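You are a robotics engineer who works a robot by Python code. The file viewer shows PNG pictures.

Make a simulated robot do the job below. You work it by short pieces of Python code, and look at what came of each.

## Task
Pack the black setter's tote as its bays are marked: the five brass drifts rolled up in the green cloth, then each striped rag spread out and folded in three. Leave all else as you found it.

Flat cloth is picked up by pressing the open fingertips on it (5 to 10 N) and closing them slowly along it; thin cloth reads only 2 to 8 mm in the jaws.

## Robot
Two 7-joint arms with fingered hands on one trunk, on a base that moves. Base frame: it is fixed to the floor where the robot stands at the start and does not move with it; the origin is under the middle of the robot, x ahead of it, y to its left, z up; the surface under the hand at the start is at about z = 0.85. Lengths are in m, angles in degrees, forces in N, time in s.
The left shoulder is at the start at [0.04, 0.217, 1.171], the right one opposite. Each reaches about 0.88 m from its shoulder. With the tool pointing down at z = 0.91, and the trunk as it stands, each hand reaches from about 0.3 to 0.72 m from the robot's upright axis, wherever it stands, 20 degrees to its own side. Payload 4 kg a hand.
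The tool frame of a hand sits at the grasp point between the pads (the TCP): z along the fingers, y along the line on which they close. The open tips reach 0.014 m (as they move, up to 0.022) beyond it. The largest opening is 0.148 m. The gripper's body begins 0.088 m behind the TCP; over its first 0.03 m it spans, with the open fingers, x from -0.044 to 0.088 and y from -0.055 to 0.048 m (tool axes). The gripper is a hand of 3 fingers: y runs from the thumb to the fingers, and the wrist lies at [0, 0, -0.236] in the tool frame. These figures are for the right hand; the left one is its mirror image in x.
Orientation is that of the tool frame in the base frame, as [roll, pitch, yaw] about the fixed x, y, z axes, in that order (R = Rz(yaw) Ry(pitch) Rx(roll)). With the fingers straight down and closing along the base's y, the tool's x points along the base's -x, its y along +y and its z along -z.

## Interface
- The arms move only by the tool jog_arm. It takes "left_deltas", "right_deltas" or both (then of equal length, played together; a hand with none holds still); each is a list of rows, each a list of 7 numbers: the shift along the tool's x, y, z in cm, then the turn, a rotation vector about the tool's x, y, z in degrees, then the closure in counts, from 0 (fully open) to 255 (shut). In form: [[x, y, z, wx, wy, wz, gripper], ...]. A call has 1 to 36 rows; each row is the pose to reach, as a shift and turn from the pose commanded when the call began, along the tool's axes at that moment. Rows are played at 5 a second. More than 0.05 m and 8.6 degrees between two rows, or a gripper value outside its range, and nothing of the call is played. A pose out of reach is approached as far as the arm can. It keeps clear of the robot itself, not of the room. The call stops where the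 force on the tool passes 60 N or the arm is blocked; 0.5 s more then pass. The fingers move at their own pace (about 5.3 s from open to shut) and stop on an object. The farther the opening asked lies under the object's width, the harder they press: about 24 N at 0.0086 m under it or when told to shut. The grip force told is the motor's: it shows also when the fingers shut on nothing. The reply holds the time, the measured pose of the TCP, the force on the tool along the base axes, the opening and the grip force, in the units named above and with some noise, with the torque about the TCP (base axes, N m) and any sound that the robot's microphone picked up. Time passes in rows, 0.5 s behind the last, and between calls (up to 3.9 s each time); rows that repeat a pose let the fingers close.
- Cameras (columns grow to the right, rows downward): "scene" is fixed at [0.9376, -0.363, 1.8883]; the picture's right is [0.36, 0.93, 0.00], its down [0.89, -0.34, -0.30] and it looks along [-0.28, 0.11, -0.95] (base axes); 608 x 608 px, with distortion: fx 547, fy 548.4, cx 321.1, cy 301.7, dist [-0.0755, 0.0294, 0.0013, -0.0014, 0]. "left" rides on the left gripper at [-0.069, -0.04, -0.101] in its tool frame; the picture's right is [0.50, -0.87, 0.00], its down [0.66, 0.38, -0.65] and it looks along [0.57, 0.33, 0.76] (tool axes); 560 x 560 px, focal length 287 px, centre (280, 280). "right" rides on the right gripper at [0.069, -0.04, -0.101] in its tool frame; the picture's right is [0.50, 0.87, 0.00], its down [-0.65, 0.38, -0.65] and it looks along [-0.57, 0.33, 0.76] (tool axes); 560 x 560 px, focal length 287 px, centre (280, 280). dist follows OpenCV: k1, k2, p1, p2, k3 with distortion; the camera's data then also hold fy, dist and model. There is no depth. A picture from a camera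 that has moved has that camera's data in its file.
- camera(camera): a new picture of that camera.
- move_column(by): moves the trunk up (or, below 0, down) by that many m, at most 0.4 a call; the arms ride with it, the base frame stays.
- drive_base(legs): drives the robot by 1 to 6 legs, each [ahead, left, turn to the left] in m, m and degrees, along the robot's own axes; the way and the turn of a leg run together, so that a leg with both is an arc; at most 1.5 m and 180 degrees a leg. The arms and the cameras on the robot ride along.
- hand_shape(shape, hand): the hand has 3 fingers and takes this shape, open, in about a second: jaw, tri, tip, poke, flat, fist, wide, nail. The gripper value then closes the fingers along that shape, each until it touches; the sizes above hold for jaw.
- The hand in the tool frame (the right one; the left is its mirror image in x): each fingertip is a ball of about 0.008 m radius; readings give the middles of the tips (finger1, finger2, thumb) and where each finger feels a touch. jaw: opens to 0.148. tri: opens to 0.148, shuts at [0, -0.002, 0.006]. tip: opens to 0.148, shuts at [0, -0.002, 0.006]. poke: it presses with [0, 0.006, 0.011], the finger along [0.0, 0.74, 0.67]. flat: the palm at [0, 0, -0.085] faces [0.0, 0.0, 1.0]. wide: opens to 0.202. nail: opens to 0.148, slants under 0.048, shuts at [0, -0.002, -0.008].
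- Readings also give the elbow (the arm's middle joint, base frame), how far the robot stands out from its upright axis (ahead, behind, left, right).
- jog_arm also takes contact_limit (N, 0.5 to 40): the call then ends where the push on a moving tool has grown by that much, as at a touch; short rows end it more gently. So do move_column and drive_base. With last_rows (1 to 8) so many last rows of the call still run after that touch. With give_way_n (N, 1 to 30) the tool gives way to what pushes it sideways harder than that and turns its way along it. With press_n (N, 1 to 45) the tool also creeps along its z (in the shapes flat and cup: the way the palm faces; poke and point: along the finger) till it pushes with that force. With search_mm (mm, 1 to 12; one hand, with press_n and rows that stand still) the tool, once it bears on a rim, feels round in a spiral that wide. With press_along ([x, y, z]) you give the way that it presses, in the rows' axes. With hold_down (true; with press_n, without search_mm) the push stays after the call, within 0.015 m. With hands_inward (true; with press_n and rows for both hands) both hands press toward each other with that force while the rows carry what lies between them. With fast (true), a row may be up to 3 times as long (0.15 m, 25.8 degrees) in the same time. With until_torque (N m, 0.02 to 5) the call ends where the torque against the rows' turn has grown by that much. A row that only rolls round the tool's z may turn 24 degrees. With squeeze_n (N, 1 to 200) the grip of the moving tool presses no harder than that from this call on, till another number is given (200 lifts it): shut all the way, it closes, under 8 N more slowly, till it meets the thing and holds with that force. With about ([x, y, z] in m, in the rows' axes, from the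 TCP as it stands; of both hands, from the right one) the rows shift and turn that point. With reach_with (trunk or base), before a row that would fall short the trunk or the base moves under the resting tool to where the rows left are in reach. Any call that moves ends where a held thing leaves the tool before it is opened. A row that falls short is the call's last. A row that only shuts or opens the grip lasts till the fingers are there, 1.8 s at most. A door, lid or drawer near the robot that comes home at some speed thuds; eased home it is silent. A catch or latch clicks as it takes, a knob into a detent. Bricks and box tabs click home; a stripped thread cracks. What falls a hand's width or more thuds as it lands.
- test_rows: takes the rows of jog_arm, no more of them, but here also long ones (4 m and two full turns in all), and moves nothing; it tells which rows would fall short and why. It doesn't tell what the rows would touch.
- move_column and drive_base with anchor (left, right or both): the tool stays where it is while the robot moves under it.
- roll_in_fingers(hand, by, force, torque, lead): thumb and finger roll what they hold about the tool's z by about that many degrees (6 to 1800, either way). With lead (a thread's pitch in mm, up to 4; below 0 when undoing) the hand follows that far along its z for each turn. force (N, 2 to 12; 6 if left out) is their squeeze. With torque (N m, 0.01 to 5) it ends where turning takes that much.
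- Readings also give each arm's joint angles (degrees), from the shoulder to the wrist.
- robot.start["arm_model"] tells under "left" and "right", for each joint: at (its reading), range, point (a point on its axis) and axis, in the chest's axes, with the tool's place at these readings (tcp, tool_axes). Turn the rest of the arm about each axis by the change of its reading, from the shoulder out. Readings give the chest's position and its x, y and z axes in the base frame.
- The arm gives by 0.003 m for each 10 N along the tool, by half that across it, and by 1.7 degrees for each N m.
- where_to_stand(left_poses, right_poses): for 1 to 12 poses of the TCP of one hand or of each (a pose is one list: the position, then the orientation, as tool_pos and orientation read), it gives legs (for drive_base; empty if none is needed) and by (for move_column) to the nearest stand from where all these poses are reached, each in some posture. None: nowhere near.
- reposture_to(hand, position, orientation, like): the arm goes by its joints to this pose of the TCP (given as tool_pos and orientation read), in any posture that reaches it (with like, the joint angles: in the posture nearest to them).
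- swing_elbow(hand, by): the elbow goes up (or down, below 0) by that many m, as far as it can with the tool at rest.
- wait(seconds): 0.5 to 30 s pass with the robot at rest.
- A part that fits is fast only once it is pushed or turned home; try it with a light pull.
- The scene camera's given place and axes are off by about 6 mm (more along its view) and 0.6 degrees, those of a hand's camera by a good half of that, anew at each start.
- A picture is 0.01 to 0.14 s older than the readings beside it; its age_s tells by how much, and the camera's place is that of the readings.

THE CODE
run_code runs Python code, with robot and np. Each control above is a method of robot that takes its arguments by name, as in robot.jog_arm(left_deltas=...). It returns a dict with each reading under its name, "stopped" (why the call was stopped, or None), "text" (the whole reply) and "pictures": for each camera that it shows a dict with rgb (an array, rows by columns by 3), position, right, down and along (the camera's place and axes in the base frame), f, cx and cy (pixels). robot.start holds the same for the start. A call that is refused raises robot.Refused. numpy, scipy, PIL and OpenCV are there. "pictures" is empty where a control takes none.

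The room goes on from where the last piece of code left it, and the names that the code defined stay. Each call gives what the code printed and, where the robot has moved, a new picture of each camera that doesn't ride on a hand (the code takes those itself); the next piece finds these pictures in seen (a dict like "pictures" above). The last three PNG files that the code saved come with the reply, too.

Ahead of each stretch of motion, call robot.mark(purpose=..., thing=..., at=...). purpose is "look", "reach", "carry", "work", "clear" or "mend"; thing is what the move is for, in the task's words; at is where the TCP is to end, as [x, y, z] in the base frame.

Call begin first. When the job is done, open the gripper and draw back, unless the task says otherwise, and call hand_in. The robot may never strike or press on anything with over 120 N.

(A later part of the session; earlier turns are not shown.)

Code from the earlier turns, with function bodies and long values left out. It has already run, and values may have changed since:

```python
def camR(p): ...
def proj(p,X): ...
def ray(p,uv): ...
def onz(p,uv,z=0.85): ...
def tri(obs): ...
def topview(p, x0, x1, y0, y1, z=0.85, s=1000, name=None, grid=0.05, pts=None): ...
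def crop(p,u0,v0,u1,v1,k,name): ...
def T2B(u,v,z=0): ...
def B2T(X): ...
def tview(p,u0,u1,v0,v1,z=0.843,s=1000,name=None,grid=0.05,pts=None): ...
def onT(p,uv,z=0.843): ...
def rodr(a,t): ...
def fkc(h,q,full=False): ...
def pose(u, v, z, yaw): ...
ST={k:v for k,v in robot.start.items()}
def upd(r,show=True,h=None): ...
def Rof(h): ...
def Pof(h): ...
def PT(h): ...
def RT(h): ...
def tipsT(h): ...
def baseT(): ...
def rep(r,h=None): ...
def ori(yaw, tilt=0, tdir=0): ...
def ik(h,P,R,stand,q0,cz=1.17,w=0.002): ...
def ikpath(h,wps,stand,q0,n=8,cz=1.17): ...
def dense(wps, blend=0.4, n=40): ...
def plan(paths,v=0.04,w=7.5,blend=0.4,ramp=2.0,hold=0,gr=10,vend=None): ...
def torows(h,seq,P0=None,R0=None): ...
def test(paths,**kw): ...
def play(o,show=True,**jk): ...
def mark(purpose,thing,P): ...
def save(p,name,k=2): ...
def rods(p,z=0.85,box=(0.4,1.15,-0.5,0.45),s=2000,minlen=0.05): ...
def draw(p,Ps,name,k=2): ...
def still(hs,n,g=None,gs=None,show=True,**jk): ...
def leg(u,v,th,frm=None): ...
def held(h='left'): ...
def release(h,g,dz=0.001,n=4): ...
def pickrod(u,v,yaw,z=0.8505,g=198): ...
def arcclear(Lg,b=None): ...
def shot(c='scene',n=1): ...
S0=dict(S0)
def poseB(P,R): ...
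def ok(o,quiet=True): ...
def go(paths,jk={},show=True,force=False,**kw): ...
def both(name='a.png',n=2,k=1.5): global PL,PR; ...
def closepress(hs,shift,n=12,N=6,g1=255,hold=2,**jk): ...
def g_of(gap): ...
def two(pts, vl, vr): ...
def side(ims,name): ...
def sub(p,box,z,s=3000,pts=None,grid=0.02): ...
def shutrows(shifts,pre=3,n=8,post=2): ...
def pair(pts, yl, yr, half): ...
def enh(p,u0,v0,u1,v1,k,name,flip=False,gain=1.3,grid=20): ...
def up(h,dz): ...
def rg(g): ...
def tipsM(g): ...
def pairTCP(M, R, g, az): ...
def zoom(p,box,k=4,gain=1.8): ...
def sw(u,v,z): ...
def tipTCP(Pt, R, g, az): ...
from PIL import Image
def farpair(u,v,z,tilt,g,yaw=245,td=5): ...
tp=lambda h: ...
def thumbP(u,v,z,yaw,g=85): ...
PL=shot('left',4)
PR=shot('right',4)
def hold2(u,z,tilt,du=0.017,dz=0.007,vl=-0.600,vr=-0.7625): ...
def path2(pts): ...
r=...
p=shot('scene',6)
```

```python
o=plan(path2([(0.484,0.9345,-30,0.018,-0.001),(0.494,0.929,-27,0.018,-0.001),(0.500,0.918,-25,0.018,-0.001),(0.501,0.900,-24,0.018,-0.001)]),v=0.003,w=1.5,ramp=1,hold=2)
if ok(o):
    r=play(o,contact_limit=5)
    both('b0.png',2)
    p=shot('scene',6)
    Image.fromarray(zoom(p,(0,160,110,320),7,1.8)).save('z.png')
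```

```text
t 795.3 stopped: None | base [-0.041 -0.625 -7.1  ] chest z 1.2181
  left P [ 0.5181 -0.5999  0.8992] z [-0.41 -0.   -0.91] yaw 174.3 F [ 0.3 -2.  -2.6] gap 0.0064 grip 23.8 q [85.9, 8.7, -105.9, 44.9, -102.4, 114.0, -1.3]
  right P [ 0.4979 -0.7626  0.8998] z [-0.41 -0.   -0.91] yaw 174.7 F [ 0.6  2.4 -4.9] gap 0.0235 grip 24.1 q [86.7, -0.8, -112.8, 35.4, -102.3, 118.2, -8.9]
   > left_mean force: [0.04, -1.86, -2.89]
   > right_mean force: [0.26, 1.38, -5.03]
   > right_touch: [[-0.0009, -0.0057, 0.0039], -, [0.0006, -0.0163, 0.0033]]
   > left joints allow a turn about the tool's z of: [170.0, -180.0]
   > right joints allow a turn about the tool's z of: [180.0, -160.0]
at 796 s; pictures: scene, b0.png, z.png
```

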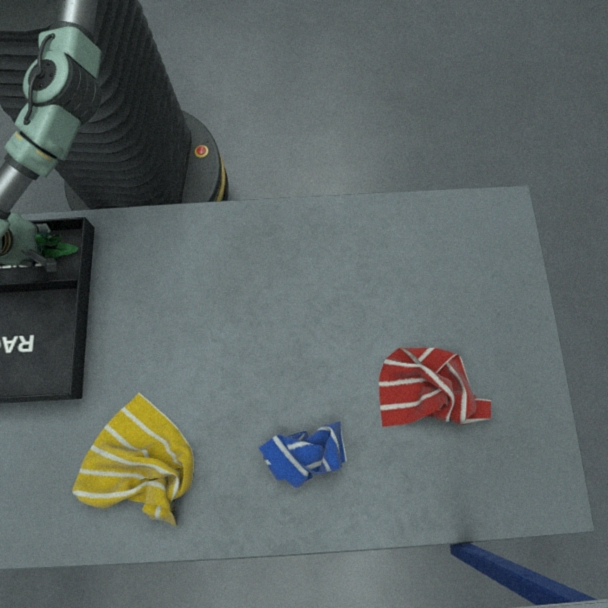

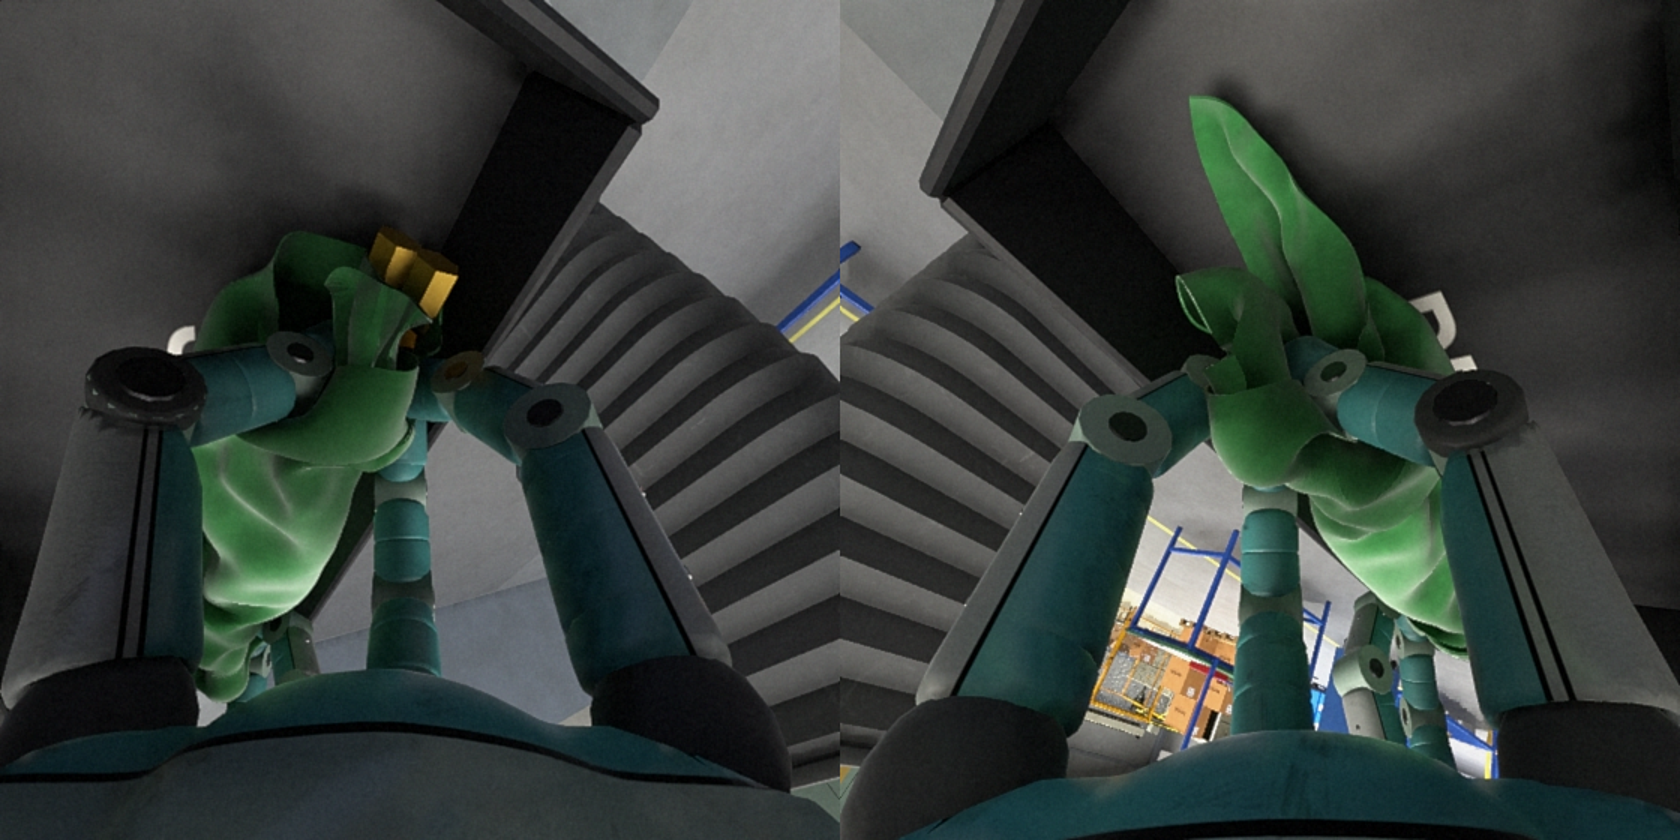

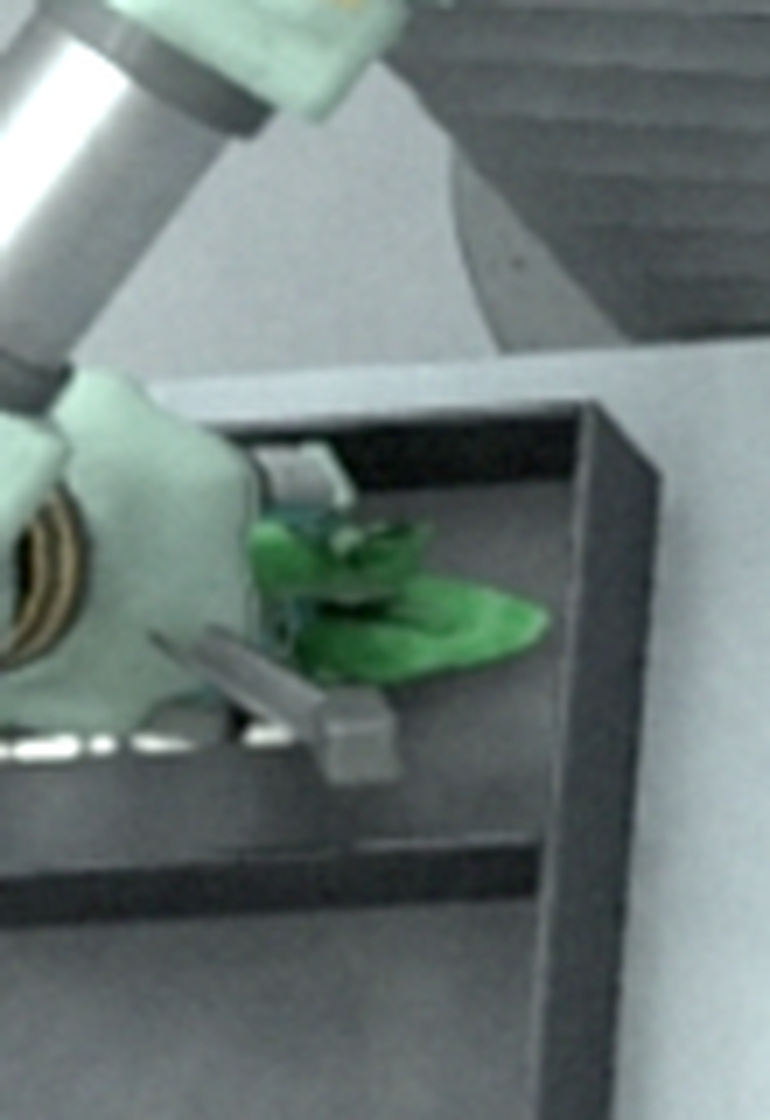

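```python
both('a.png',4)
print(PT('left'),PT('right'),baseT())
print(tipsT('left'),tipsT('right'))
```

```text
[ 0.51814855 -0.59990881  0.8992    ] [ 0.4979081  -0.76264656  0.8998    ] [-0.04095972 -0.62525265 -7.1       ]
[[ 0.51276573 -0.5986296   0.89504321]
 [ 0.50983224 -0.61179568  0.90123747]
 [ 0.52473941 -0.60081812  0.89008223]] [[ 0.4945489  -0.7619815   0.89737236]
 [ 0.49383543 -0.74684062  0.89831825]
 [ 0.51545976 -0.76423309  0.88708615]]
at 796 s; pictures: a.png
```

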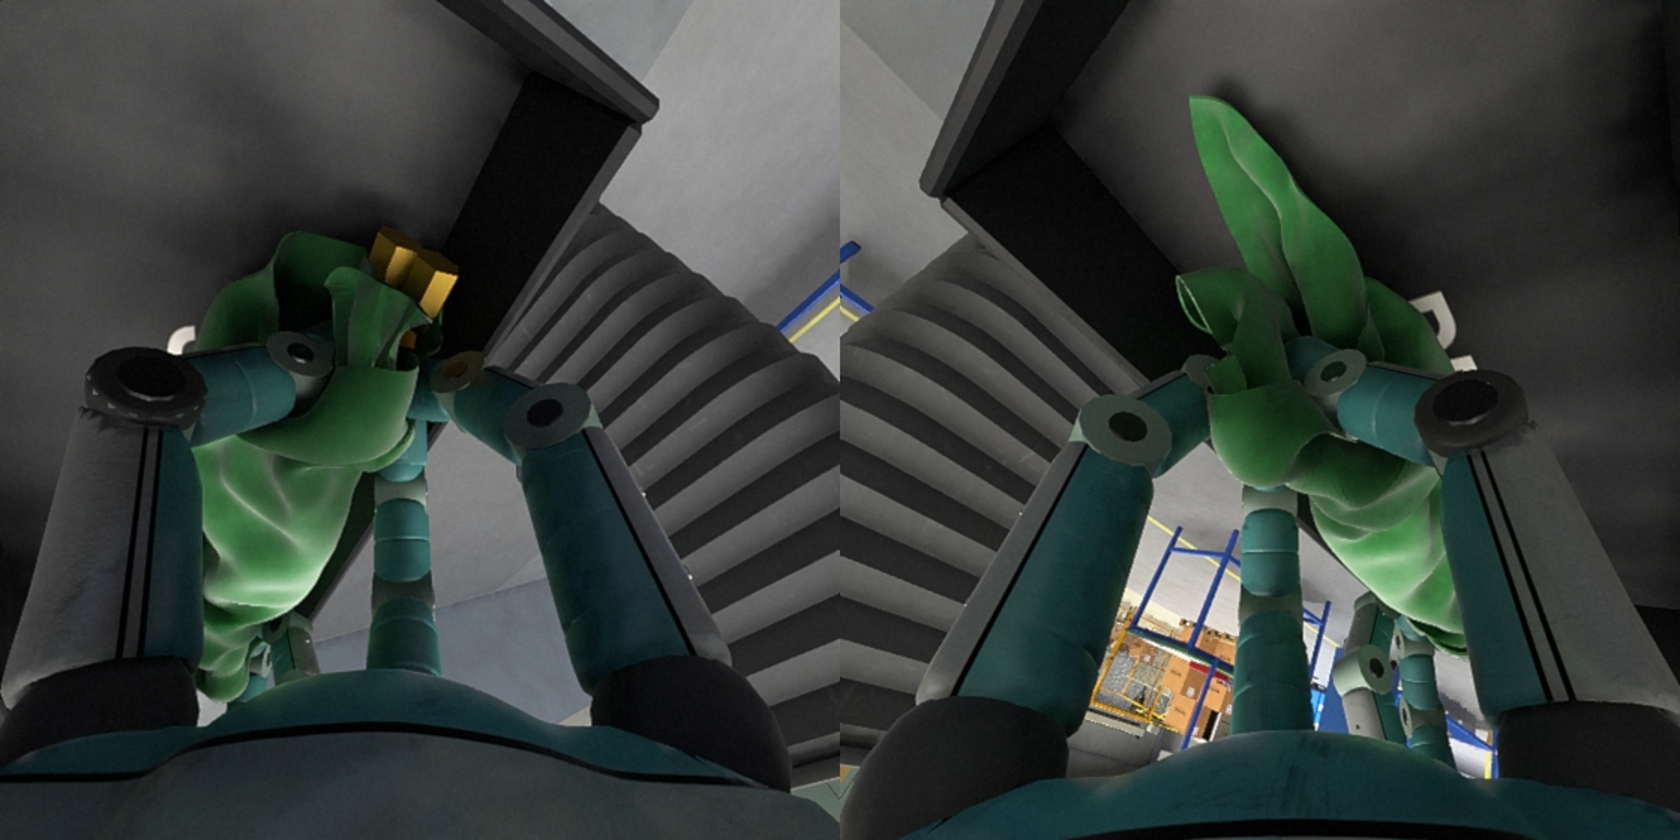

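```python
S=shot('scene',4)
Image.fromarray(S['rgb']).resize((1216,1216)).save('s.png')
Image.fromarray(zoom(S,(0,60,200,260),5,1.8)).save('z.png')
```

```text
at 796 s; pictures: s.png, z.png
```

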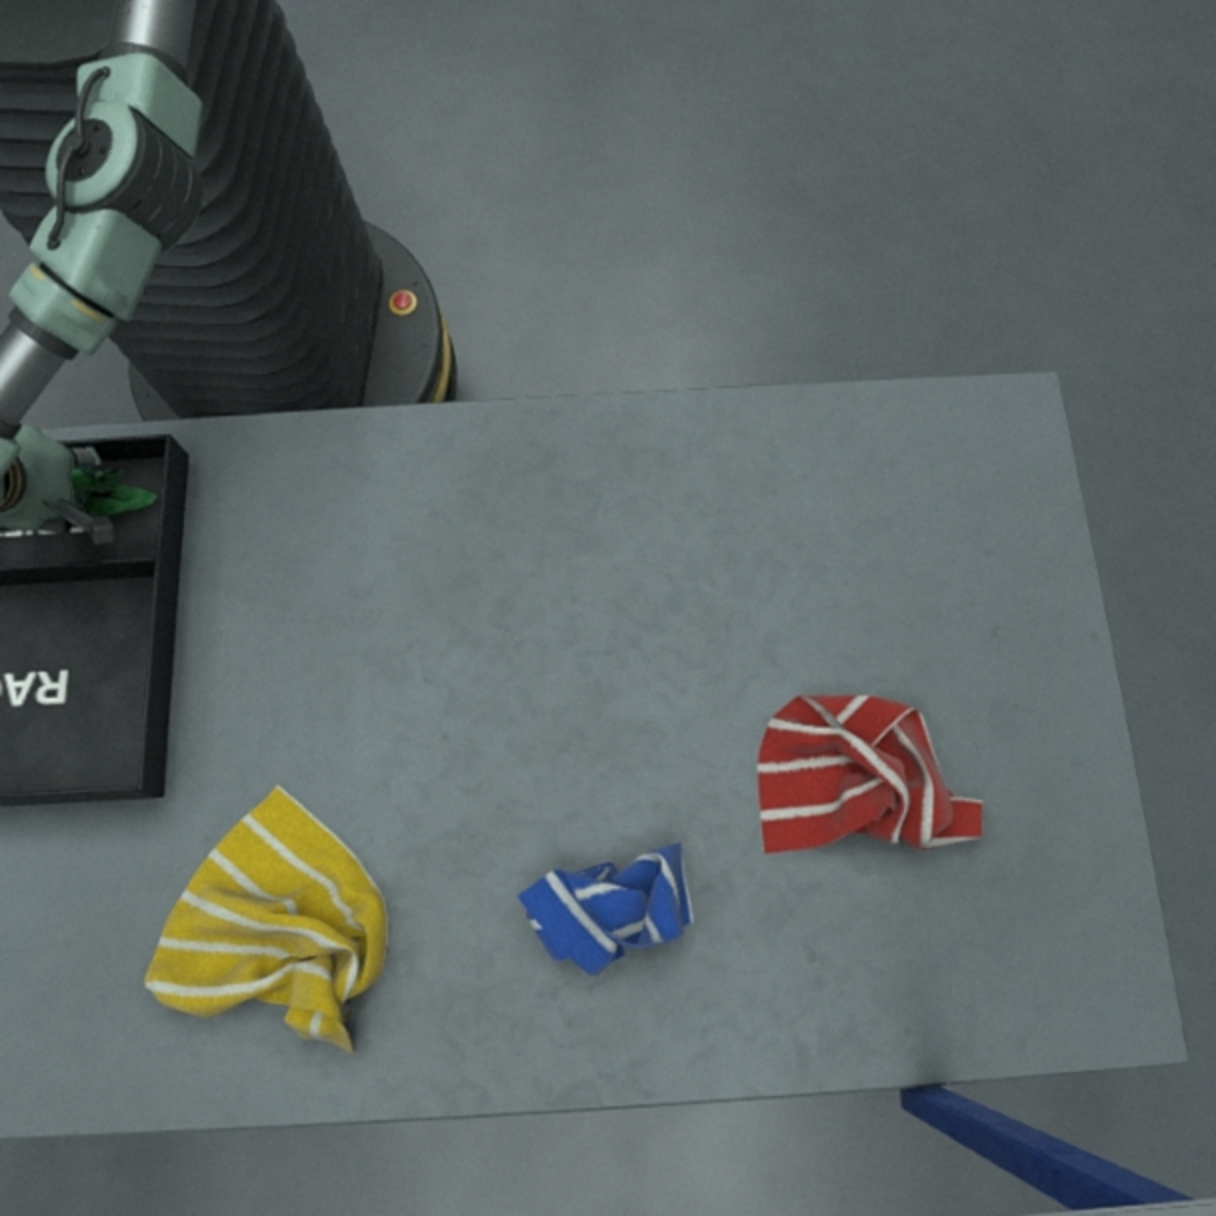

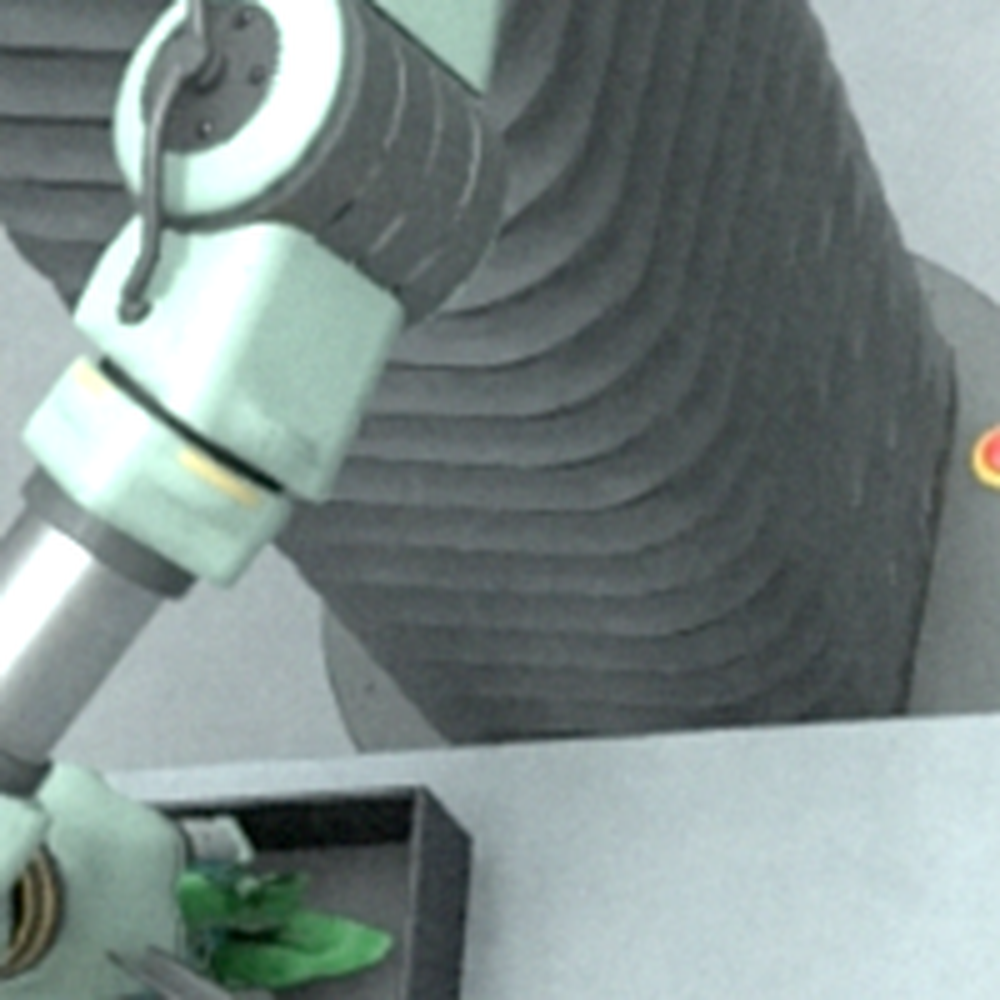

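```python
pp=path2([(0.515,0.8995,-14,0.018,-0.001),(0.545,0.8995,0,0.018,-0.001)])
o=plan(pp,v=0.006,w=3,hold=2)
print(len(o['left']),ok(o))
mark('carry','the roll of drifts into the DRIFTS bay',(0.545,-0.7625,0.895))
r=play(o,contact_limit=8)
print(r['stopped'])
both('a.png',4)
S=shot('scene',2)
```

```text
13 True
t 798.4 stopped: None | base [-0.041 -0.625 -7.1  ] chest z 1.2181
  left P [ 0.5618 -0.5995  0.8993] z [ 0.  0. -1.] yaw 174.9 F [-0.4 -2.1 -3.3] gap 0.0062 grip 24.1 q [87.7, 17.4, -101.7, 69.6, -115.7, 92.3, 27.0]
  right P [ 0.5429 -0.7625  0.8998] z [-0. -0. -1.] yaw 174.9 F [ 0.1  2.1 -5.8] gap 0.0234 grip 24.2 q [88.6, 11.4, -104.1, 64.9, -112.4, 91.0, 24.0]
   > left_mean force: [-0.89, -2.16, -3.15]
   > right_mean force: [0.78, 1.69, -5.93]
   > right_touch: [[-0.0012, -0.005, 0.0039], -, [-0.0003, -0.0168, 0.0033]]
   > left joints allow a turn about the tool's z of: [200.0, -170.0]
   > right joints allow a turn about the tool's z of: [170.0, -190.0]
None
at 798 s; pictures: scene, a.png
```

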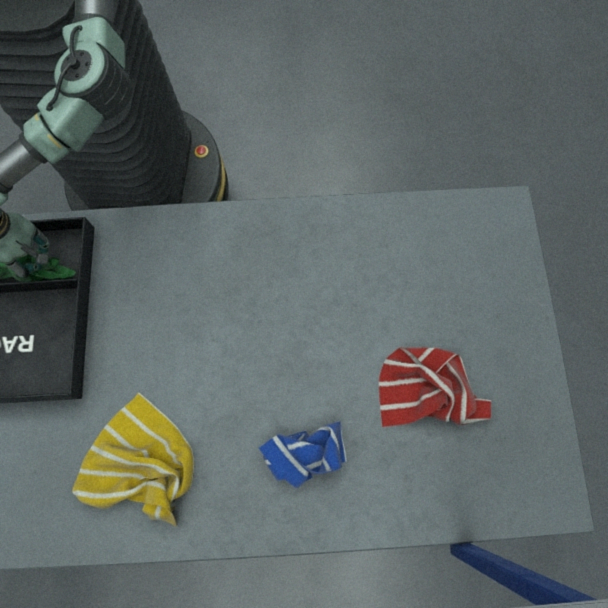

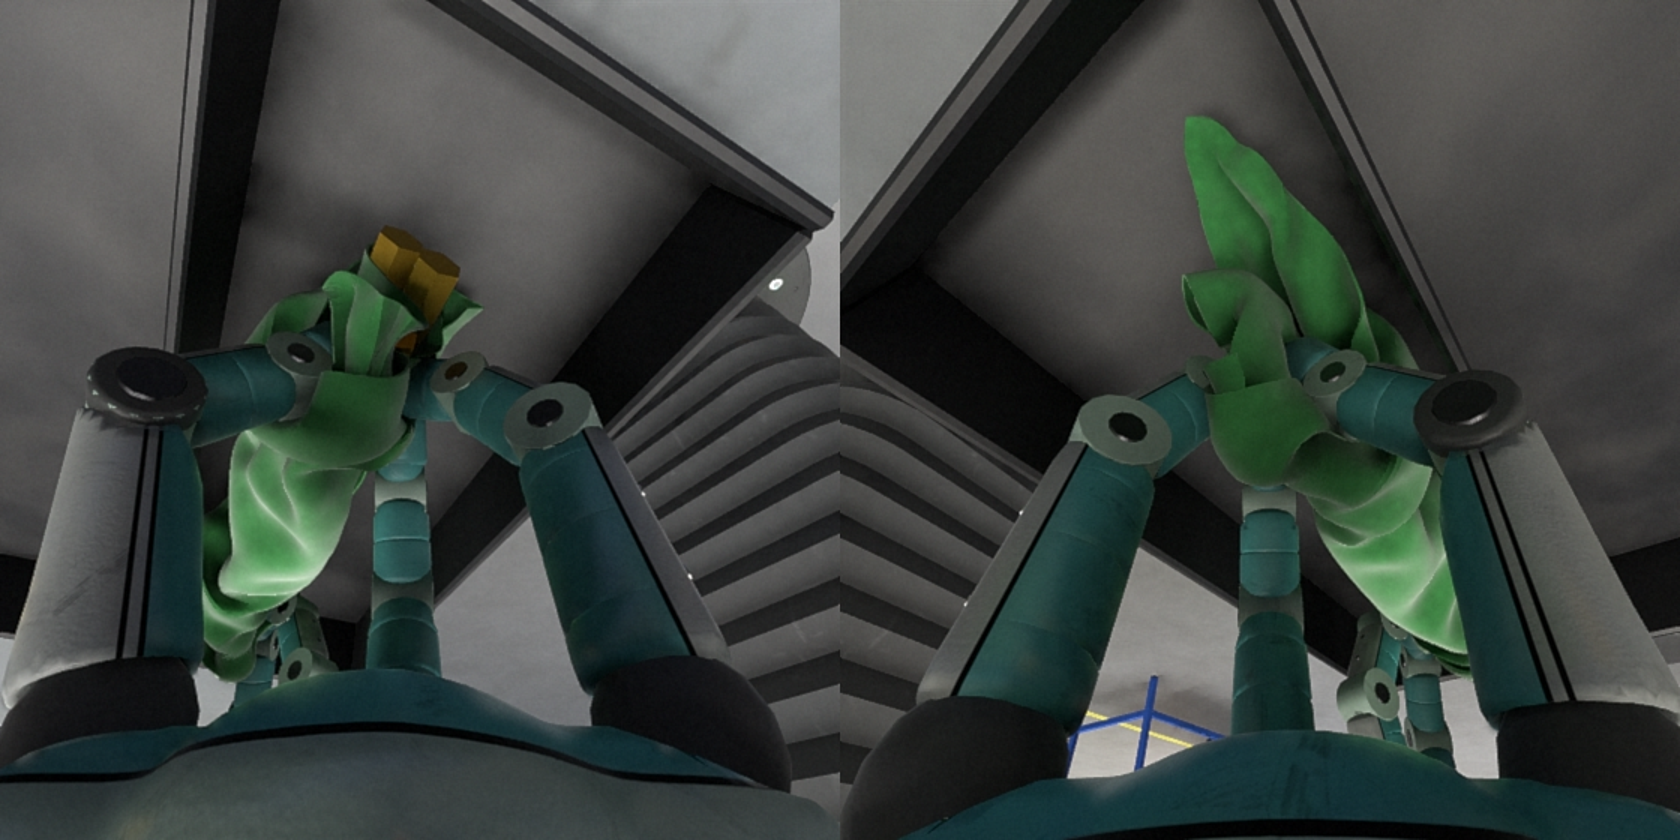

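```python
side([zoom(PR,(110,110,370,480),3,1.5),zoom(PL,(180,50,460,450),3,1.5)],'a.png')
Image.fromarray(zoom(S,(0,200,110,310),8,1.8)).save('z.png')
for uv in [(232,78),(246,78),(345,185),(375,240),(253,180)]:
    print(uv,onT(PL,uv,0.855).round(3),onT(PL,uv,0.865).round(3))
for uv in [(320,203),(258,153),(305,178),(170,222),(138,340)]:
    print(uv,onT(PR,uv,0.855).round(3),onT(PR,uv,0.87).round(3))
```

```text
(232, 78) [[ 0.583 -0.535  0.855]] [[ 0.584 -0.535  0.865]]
(246, 78) [[ 0.587 -0.538  0.855]] [[ 0.589 -0.538  0.865]]
(345, 185) [[ 0.6   -0.603  0.855]] [[ 0.601 -0.599  0.865]]
(375, 240) [[ 0.6   -0.644  0.855]] [[ 0.6   -0.637  0.865]]
(253, 180) [[ 0.563 -0.574  0.855]] [[ 0.566 -0.571  0.865]]
(320, 203) [[ 0.527 -0.779  0.855]] [[ 0.532 -0.785  0.87 ]]
(258, 153) [[ 0.568 -0.789  0.855]] [[ 0.568 -0.794  0.87 ]]
(305, 178) [[ 0.541 -0.788  0.855]] [[ 0.545 -0.793  0.87 ]]
(170, 222) [[ 0.599 -0.733  0.855]] [[ 0.597 -0.744  0.87 ]]
(138, 340) [[ 0.602 -0.613  0.855]] [[ 0.599 -0.636  0.87 ]]
at 798 s; pictures: a.png, z.png
```

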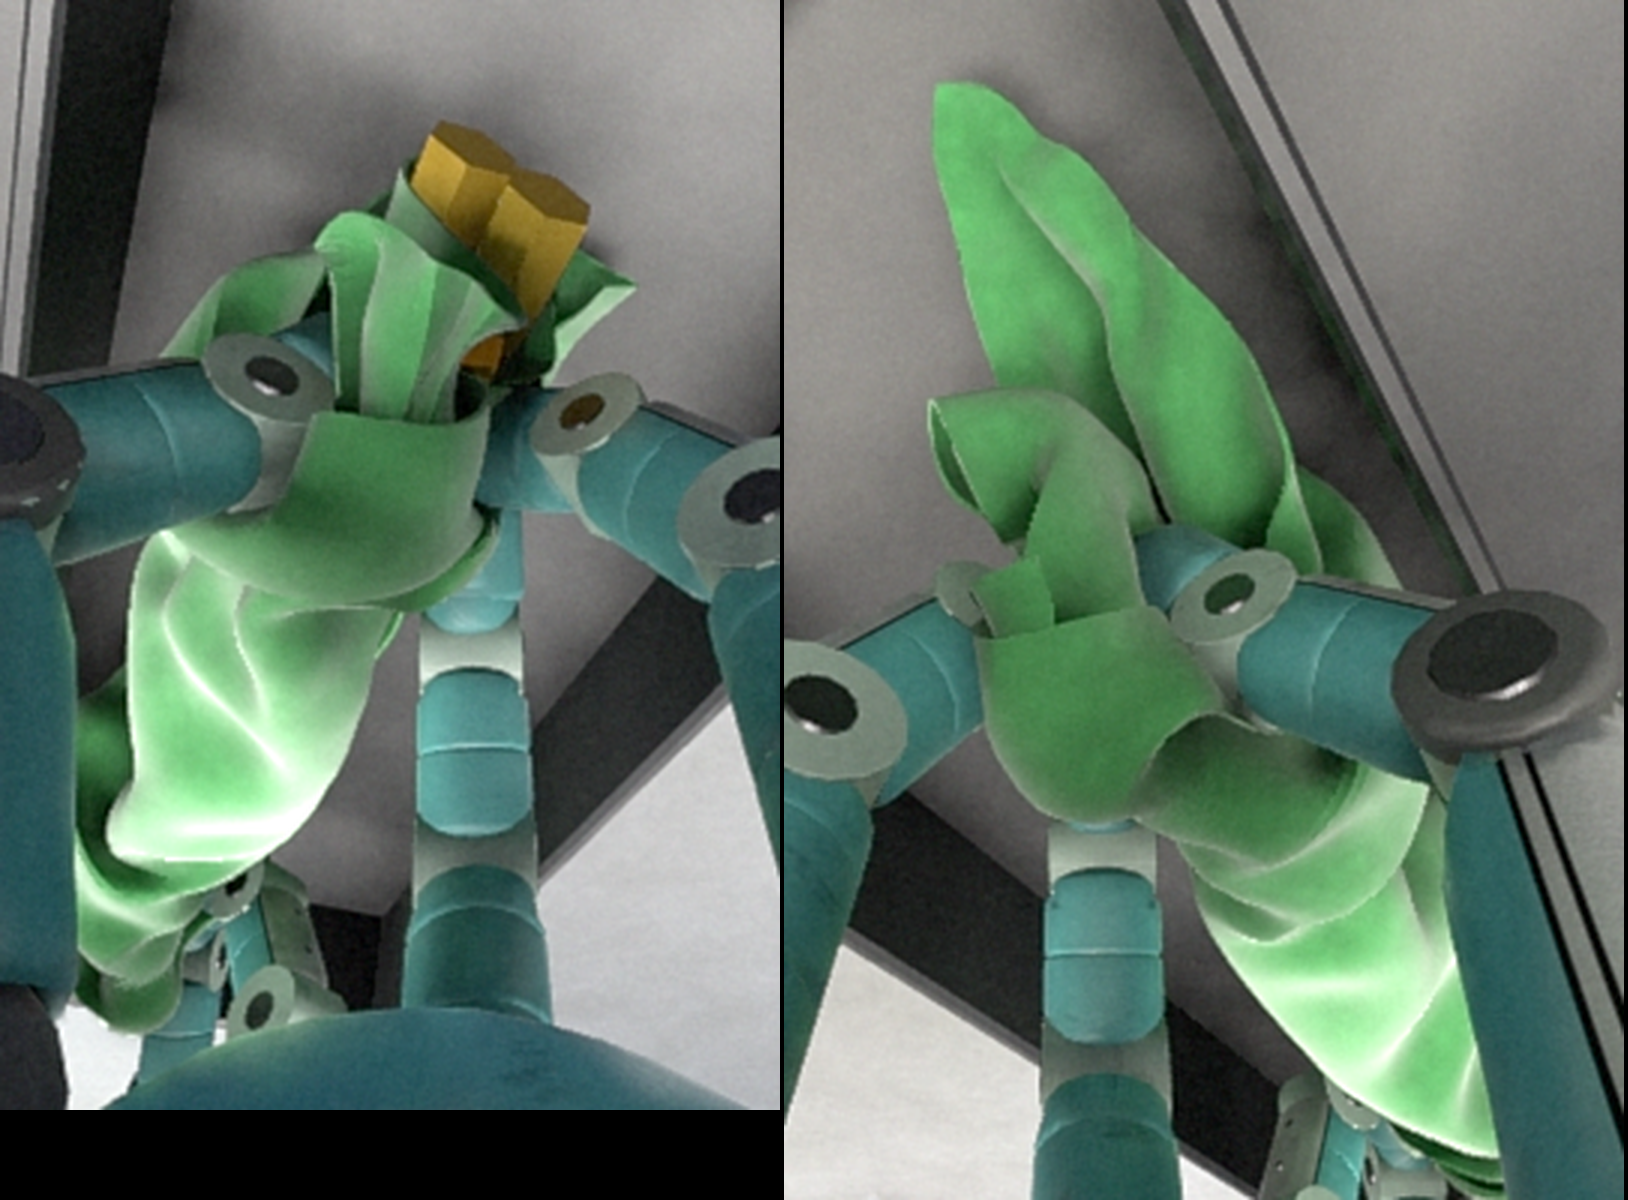

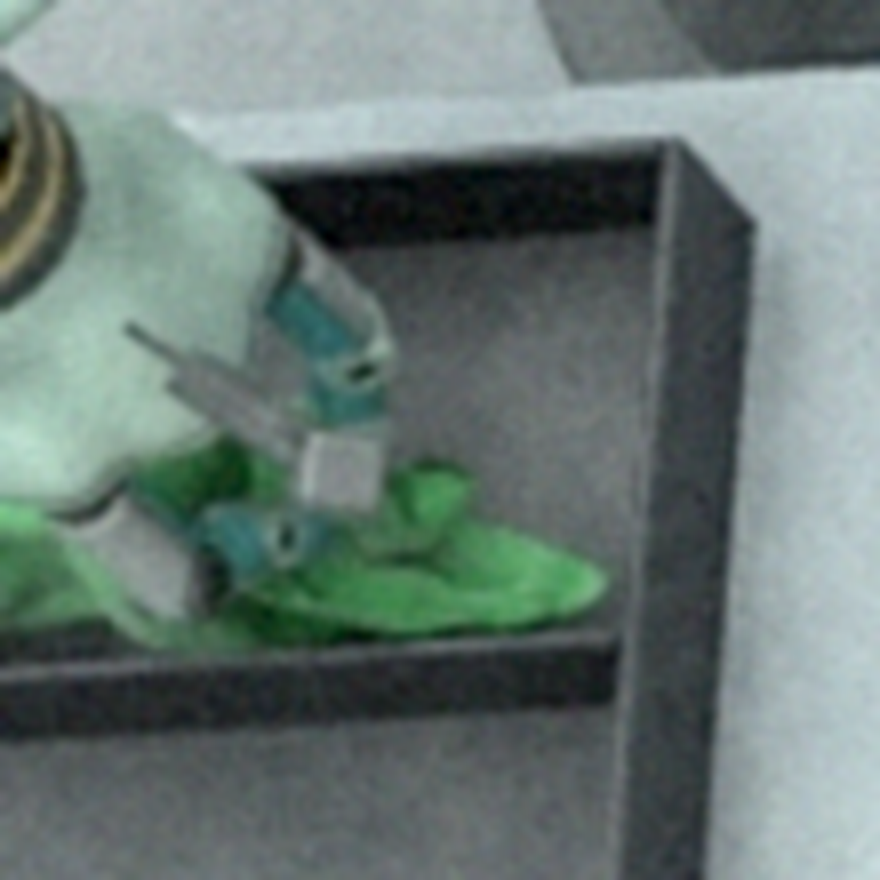

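```python
pp=path2([(0.543,0.882,0,0.018,-0.001)])
o=plan(pp,v=0.002,ramp=1,hold=2)
r=play(o,contact_limit=4.5)
print(r['stopped'])
both('a.png',4)
```

```text
t 800.2 stopped: stopped in row 6 (left hand): the force on the tool changed by as much as was asked; the commanded pose now lies on the row's line, as far along as the tool got | base [-0.041 -0.625 -7.1  ] chest z 1.2181
  left P [ 0.562  -0.6002  0.8947] z [ 0.  0. -1.] yaw 174.9 F [-0.  -0.5 -1.3] gap 0.0062 grip 23.9 q [87.2, 17.2, -101.8, 69.1, -115.8, 92.0, 27.1]
  right P [ 0.5426 -0.7634  0.8931] z [-0. -0. -1.] yaw 174.9 F [ 0.1  0.6 -5.5] gap 0.0234 grip 24.0 q [87.9, 11.4, -104.2, 64.7, -112.7, 90.4, 24.1]
   > right_touch: [[-0.0008, -0.0049, 0.0042], -, [0.0007, -0.0175, 0.0034]]
   > left joints allow a turn about the tool's z of: [200.0, -170.0]
   > right joints allow a turn about the tool's z of: [170.0, -190.0]
   > stopped in row 6 (left hand): the force on the tool changed by as much as was asked; the commanded pose now lies on the row's line, as far along as the tool got
stopped in row 6 (left hand): the force on the tool changed by as much as was asked; the commanded pose now lies on the row's line, as far along as the tool got
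at 800 s; pictures: scene, a.png
```

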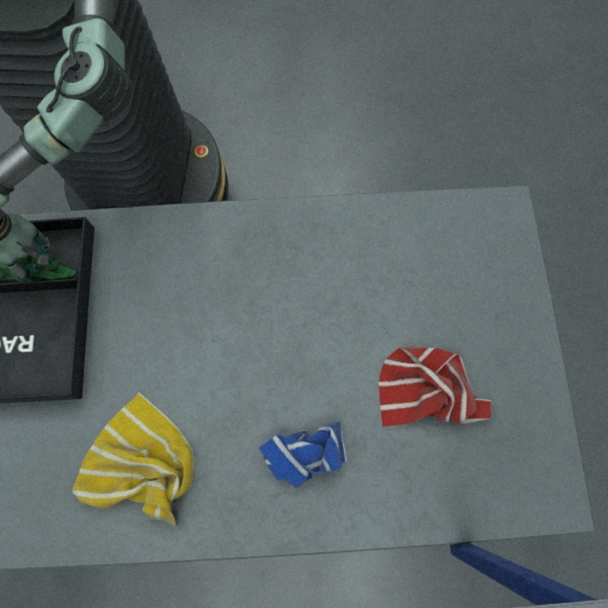

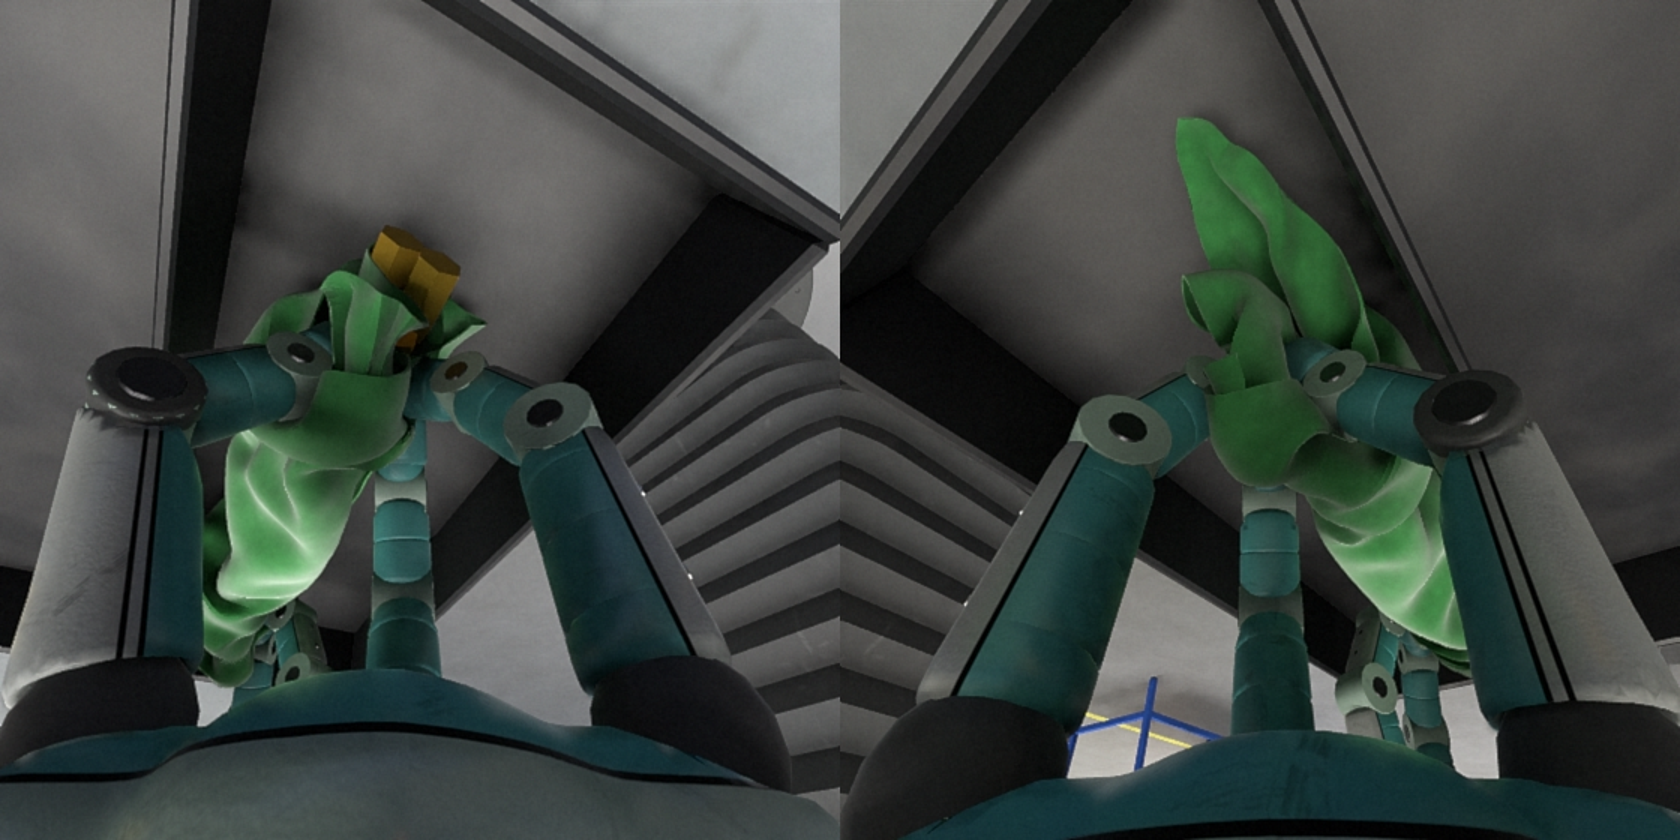

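```python
P=PT('right')
r=go({'right':[(P+[0,0,-0.016],RT('right'),255)]},v=0.002,ramp=1,hold=2,jk=dict(contact_limit=4.5))
print(r['stopped'], ST['left_force'] if 'left_force' in ST else [k for k in ST.keys()])
both('a.png',4)
```

```text
t 802.7 stopped: stopped in row 10 (right hand): the force on the tool changed by as much as was asked; the commanded pose now lies on the row's line, as far along as the tool got | base [-0.041 -0.625 -7.1  ] chest z 1.2181
  right P [ 0.5429 -0.763   0.8821] z [ 0. -0. -1.] yaw 174.9 F [ 0.2 -0.3 -2. ] gap 0.0234 grip 23.2 q [86.8, 11.1, -104.3, 63.8, -112.9, 89.4, 24.1]
   > right_touch: [[-0.0008, -0.0051, 0.0044], -, [0.0003, -0.0173, 0.004]]
   > right joints allow a turn about the tool's z of: [170.0, -190.0]
   > stopped in row 10 (right hand): the force on the tool changed by as much as was asked; the commanded pose now lies on the row's line, as far along as the tool got
stopped in row 10 (right hand): the force on the tool changed by as much as was asked; the commanded pose now lies on the row's line, as far along as the tool got ['stopped', 'text', 'clock', 'left_tool_pos', 'left_orientation', 'left_wrist_force', 'left_ft_torque', 'left_finger_gap', 'left_grip_force', 'left_shape', 'left_fingertips', 'left_joint angles', 'left_elbow', 'right_tool_pos', 'right_orientation', 'right_wrist_force', 'right_ft_torque', 'right_finger_gap', 'right_grip_force', 'right_shape', 'right_fingertips', 'right_joint angles', 'right_elbow', 'trunk travel left (down, up)', 'robot x, y, heading', 'stands out', 'chest position', 'chest axes', 'pictures', 'arm_model', "left joints allow a turn about the tool's z of", 'left_mean force', 'right_mean force', 'left_touch', 'stopped in row 5 (left hand)', 'cut short', 'right hand out of reach, approached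 as far as the arm can', "right joints allow a turn about the tool's z of", 'stopped in row 2 (left hand)', 'stopped in row 1 (right hand)', 'right_touch', 'stopped in row 13 (left hand)', 'moved under the tool (ahead, left, up)', 'stopped in row 6 (left hand)', 'stopped in row 10 (right hand)']
at 803 s; pictures: scene, a.png
```

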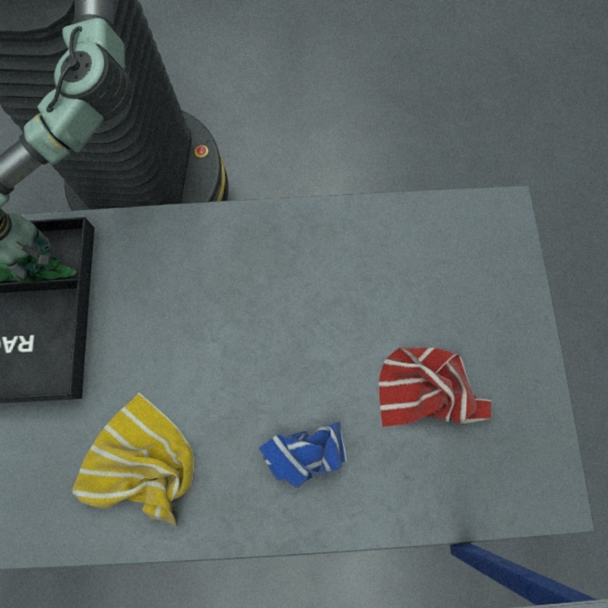

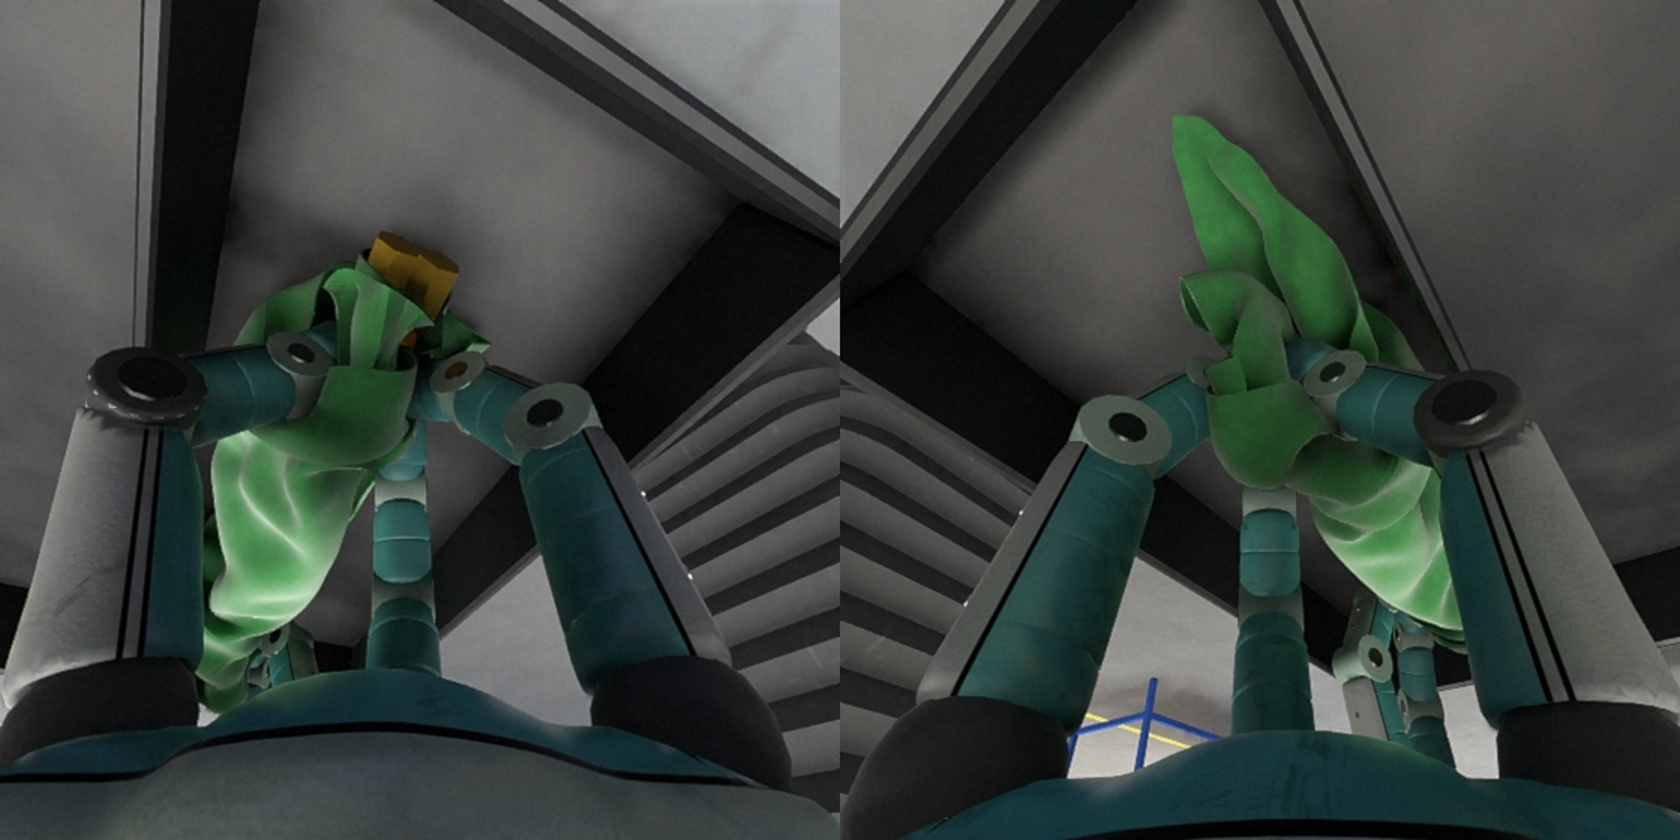

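```python
Pl=PT('left');Pr=PT('right');R_=ori(175)
mark('clear','the roll of drifts in the DRIFTS bay',(Pr[0],Pr[1]-0.01,0.93))
o={'left':[(Pl+[0,0,-0.002],R_,g) for g in (245,235,225,215,205,195,190,190)],
   'right':[(Pr+[0,0,-0.002],R_,g) for g in (230,215,205,195,185,175,170,170)]}
r=play(o,show=False);print(r['stopped'])
r=go({'left':[(Pl+[0,0.003,0.015],R_,190),(Pl+[-0.005,0.02,0.05],R_,190)],'right':[(Pr+[0,-0.003,0.02],R_,170),(Pr+[0,-0.02,0.06],R_,170)]},v=0.012,hold=1)
both('a.png',4)
```

```text
None
t 809.1 stopped: None | base [-0.041 -0.625 -7.1  ] chest z 1.2181
  left P [ 0.5572 -0.5797  0.944 ] z [ 0.   -0.01 -1.  ] yaw 175.0 F [-0.4  0.3  1. ] gap 0.0371 grip 0.1 q [92.4, 21.4, -101.4, 74.7, -114.1, 95.7, 26.1]
  right P [ 0.5437 -0.7832  0.9419] z [-0.  0. -1.] yaw 174.9 F [ 0.1 -0.7  0.4] gap 0.0484 grip 0.1 q [93.0, 14.2, -104.1, 66.9, -110.5, 94.2, 21.0]
   > left joints allow a turn about the tool's z of: [200.0, -170.0]
   > right joints allow a turn about the tool's z of: [160.0, -190.0]
at 809 s; pictures: scene, a.png
```

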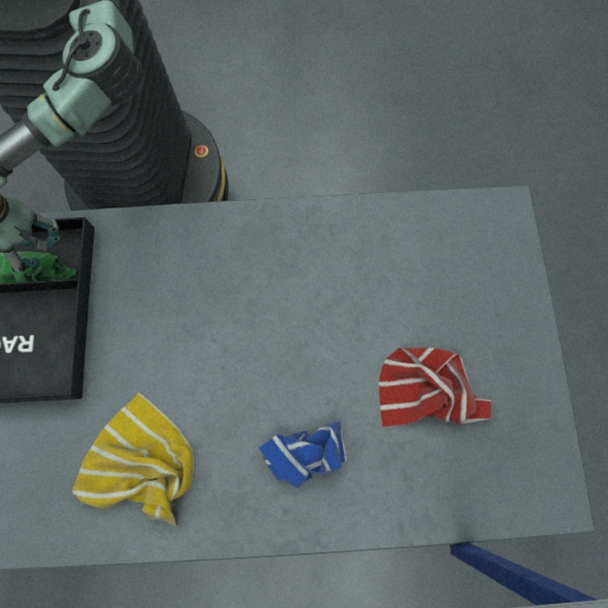

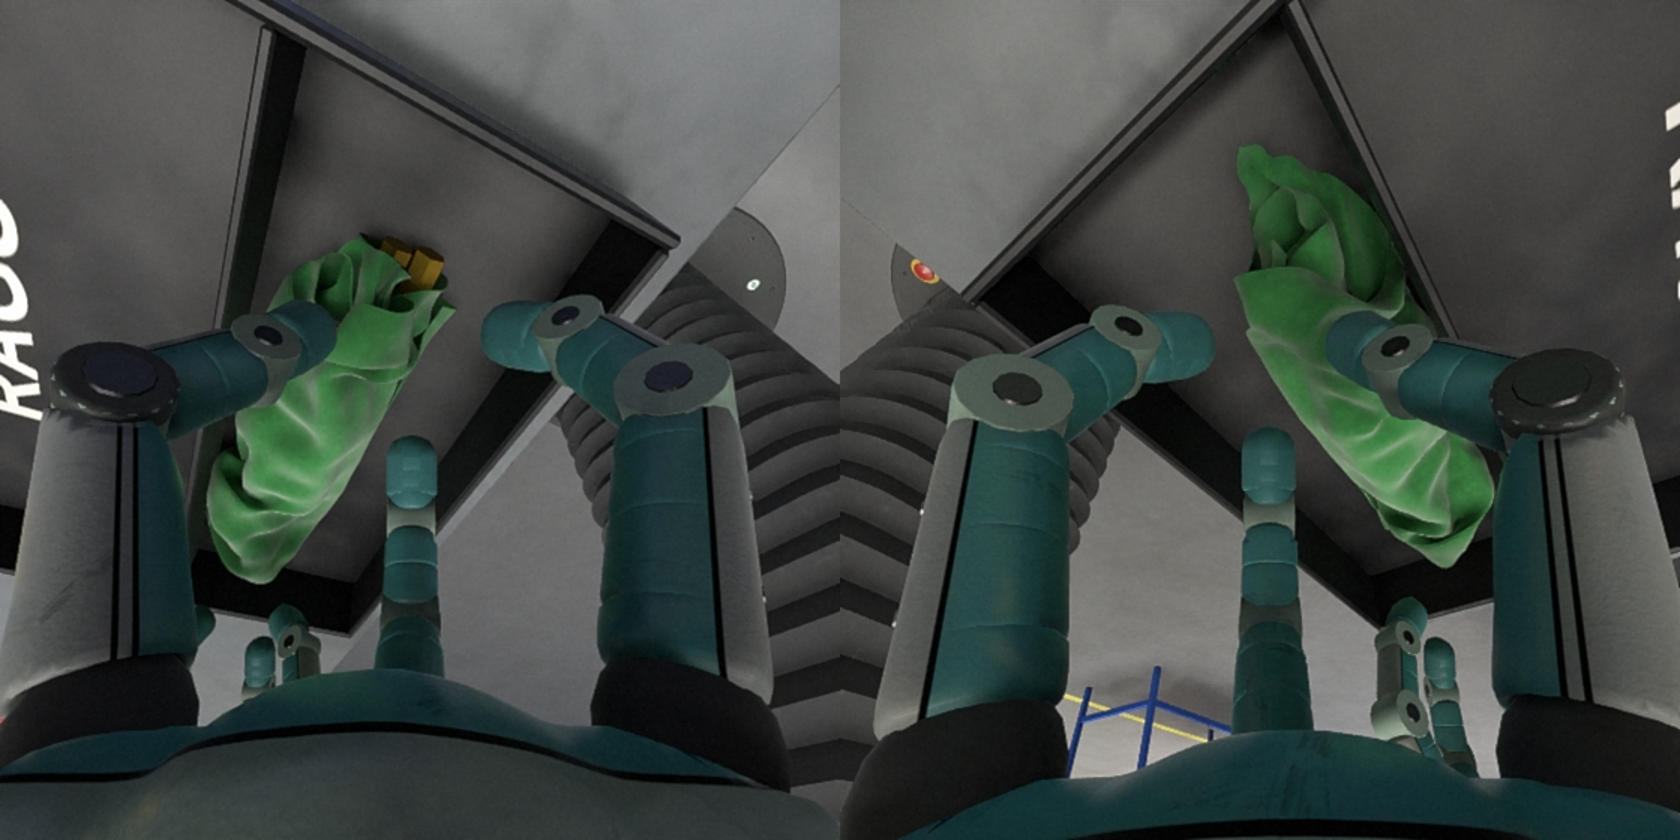

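```python
side([zoom(PR,(120,130,330,400),4,1.5),zoom(PL,(240,80,450,390),4,1.5)],'a.png')
side([sub(PR,(0.47,0.63,-0.85,-0.6),0.868,s=4000),sub(PL,(0.47,0.63,-0.75,-0.5),0.868,s=4000)],'b.png')
Image.fromarray(zoom(S0,(0,200,110,310),8,1.8)).save('/tmp/z.bmp')
```

```text
at 809 s; pictures: a.png
```

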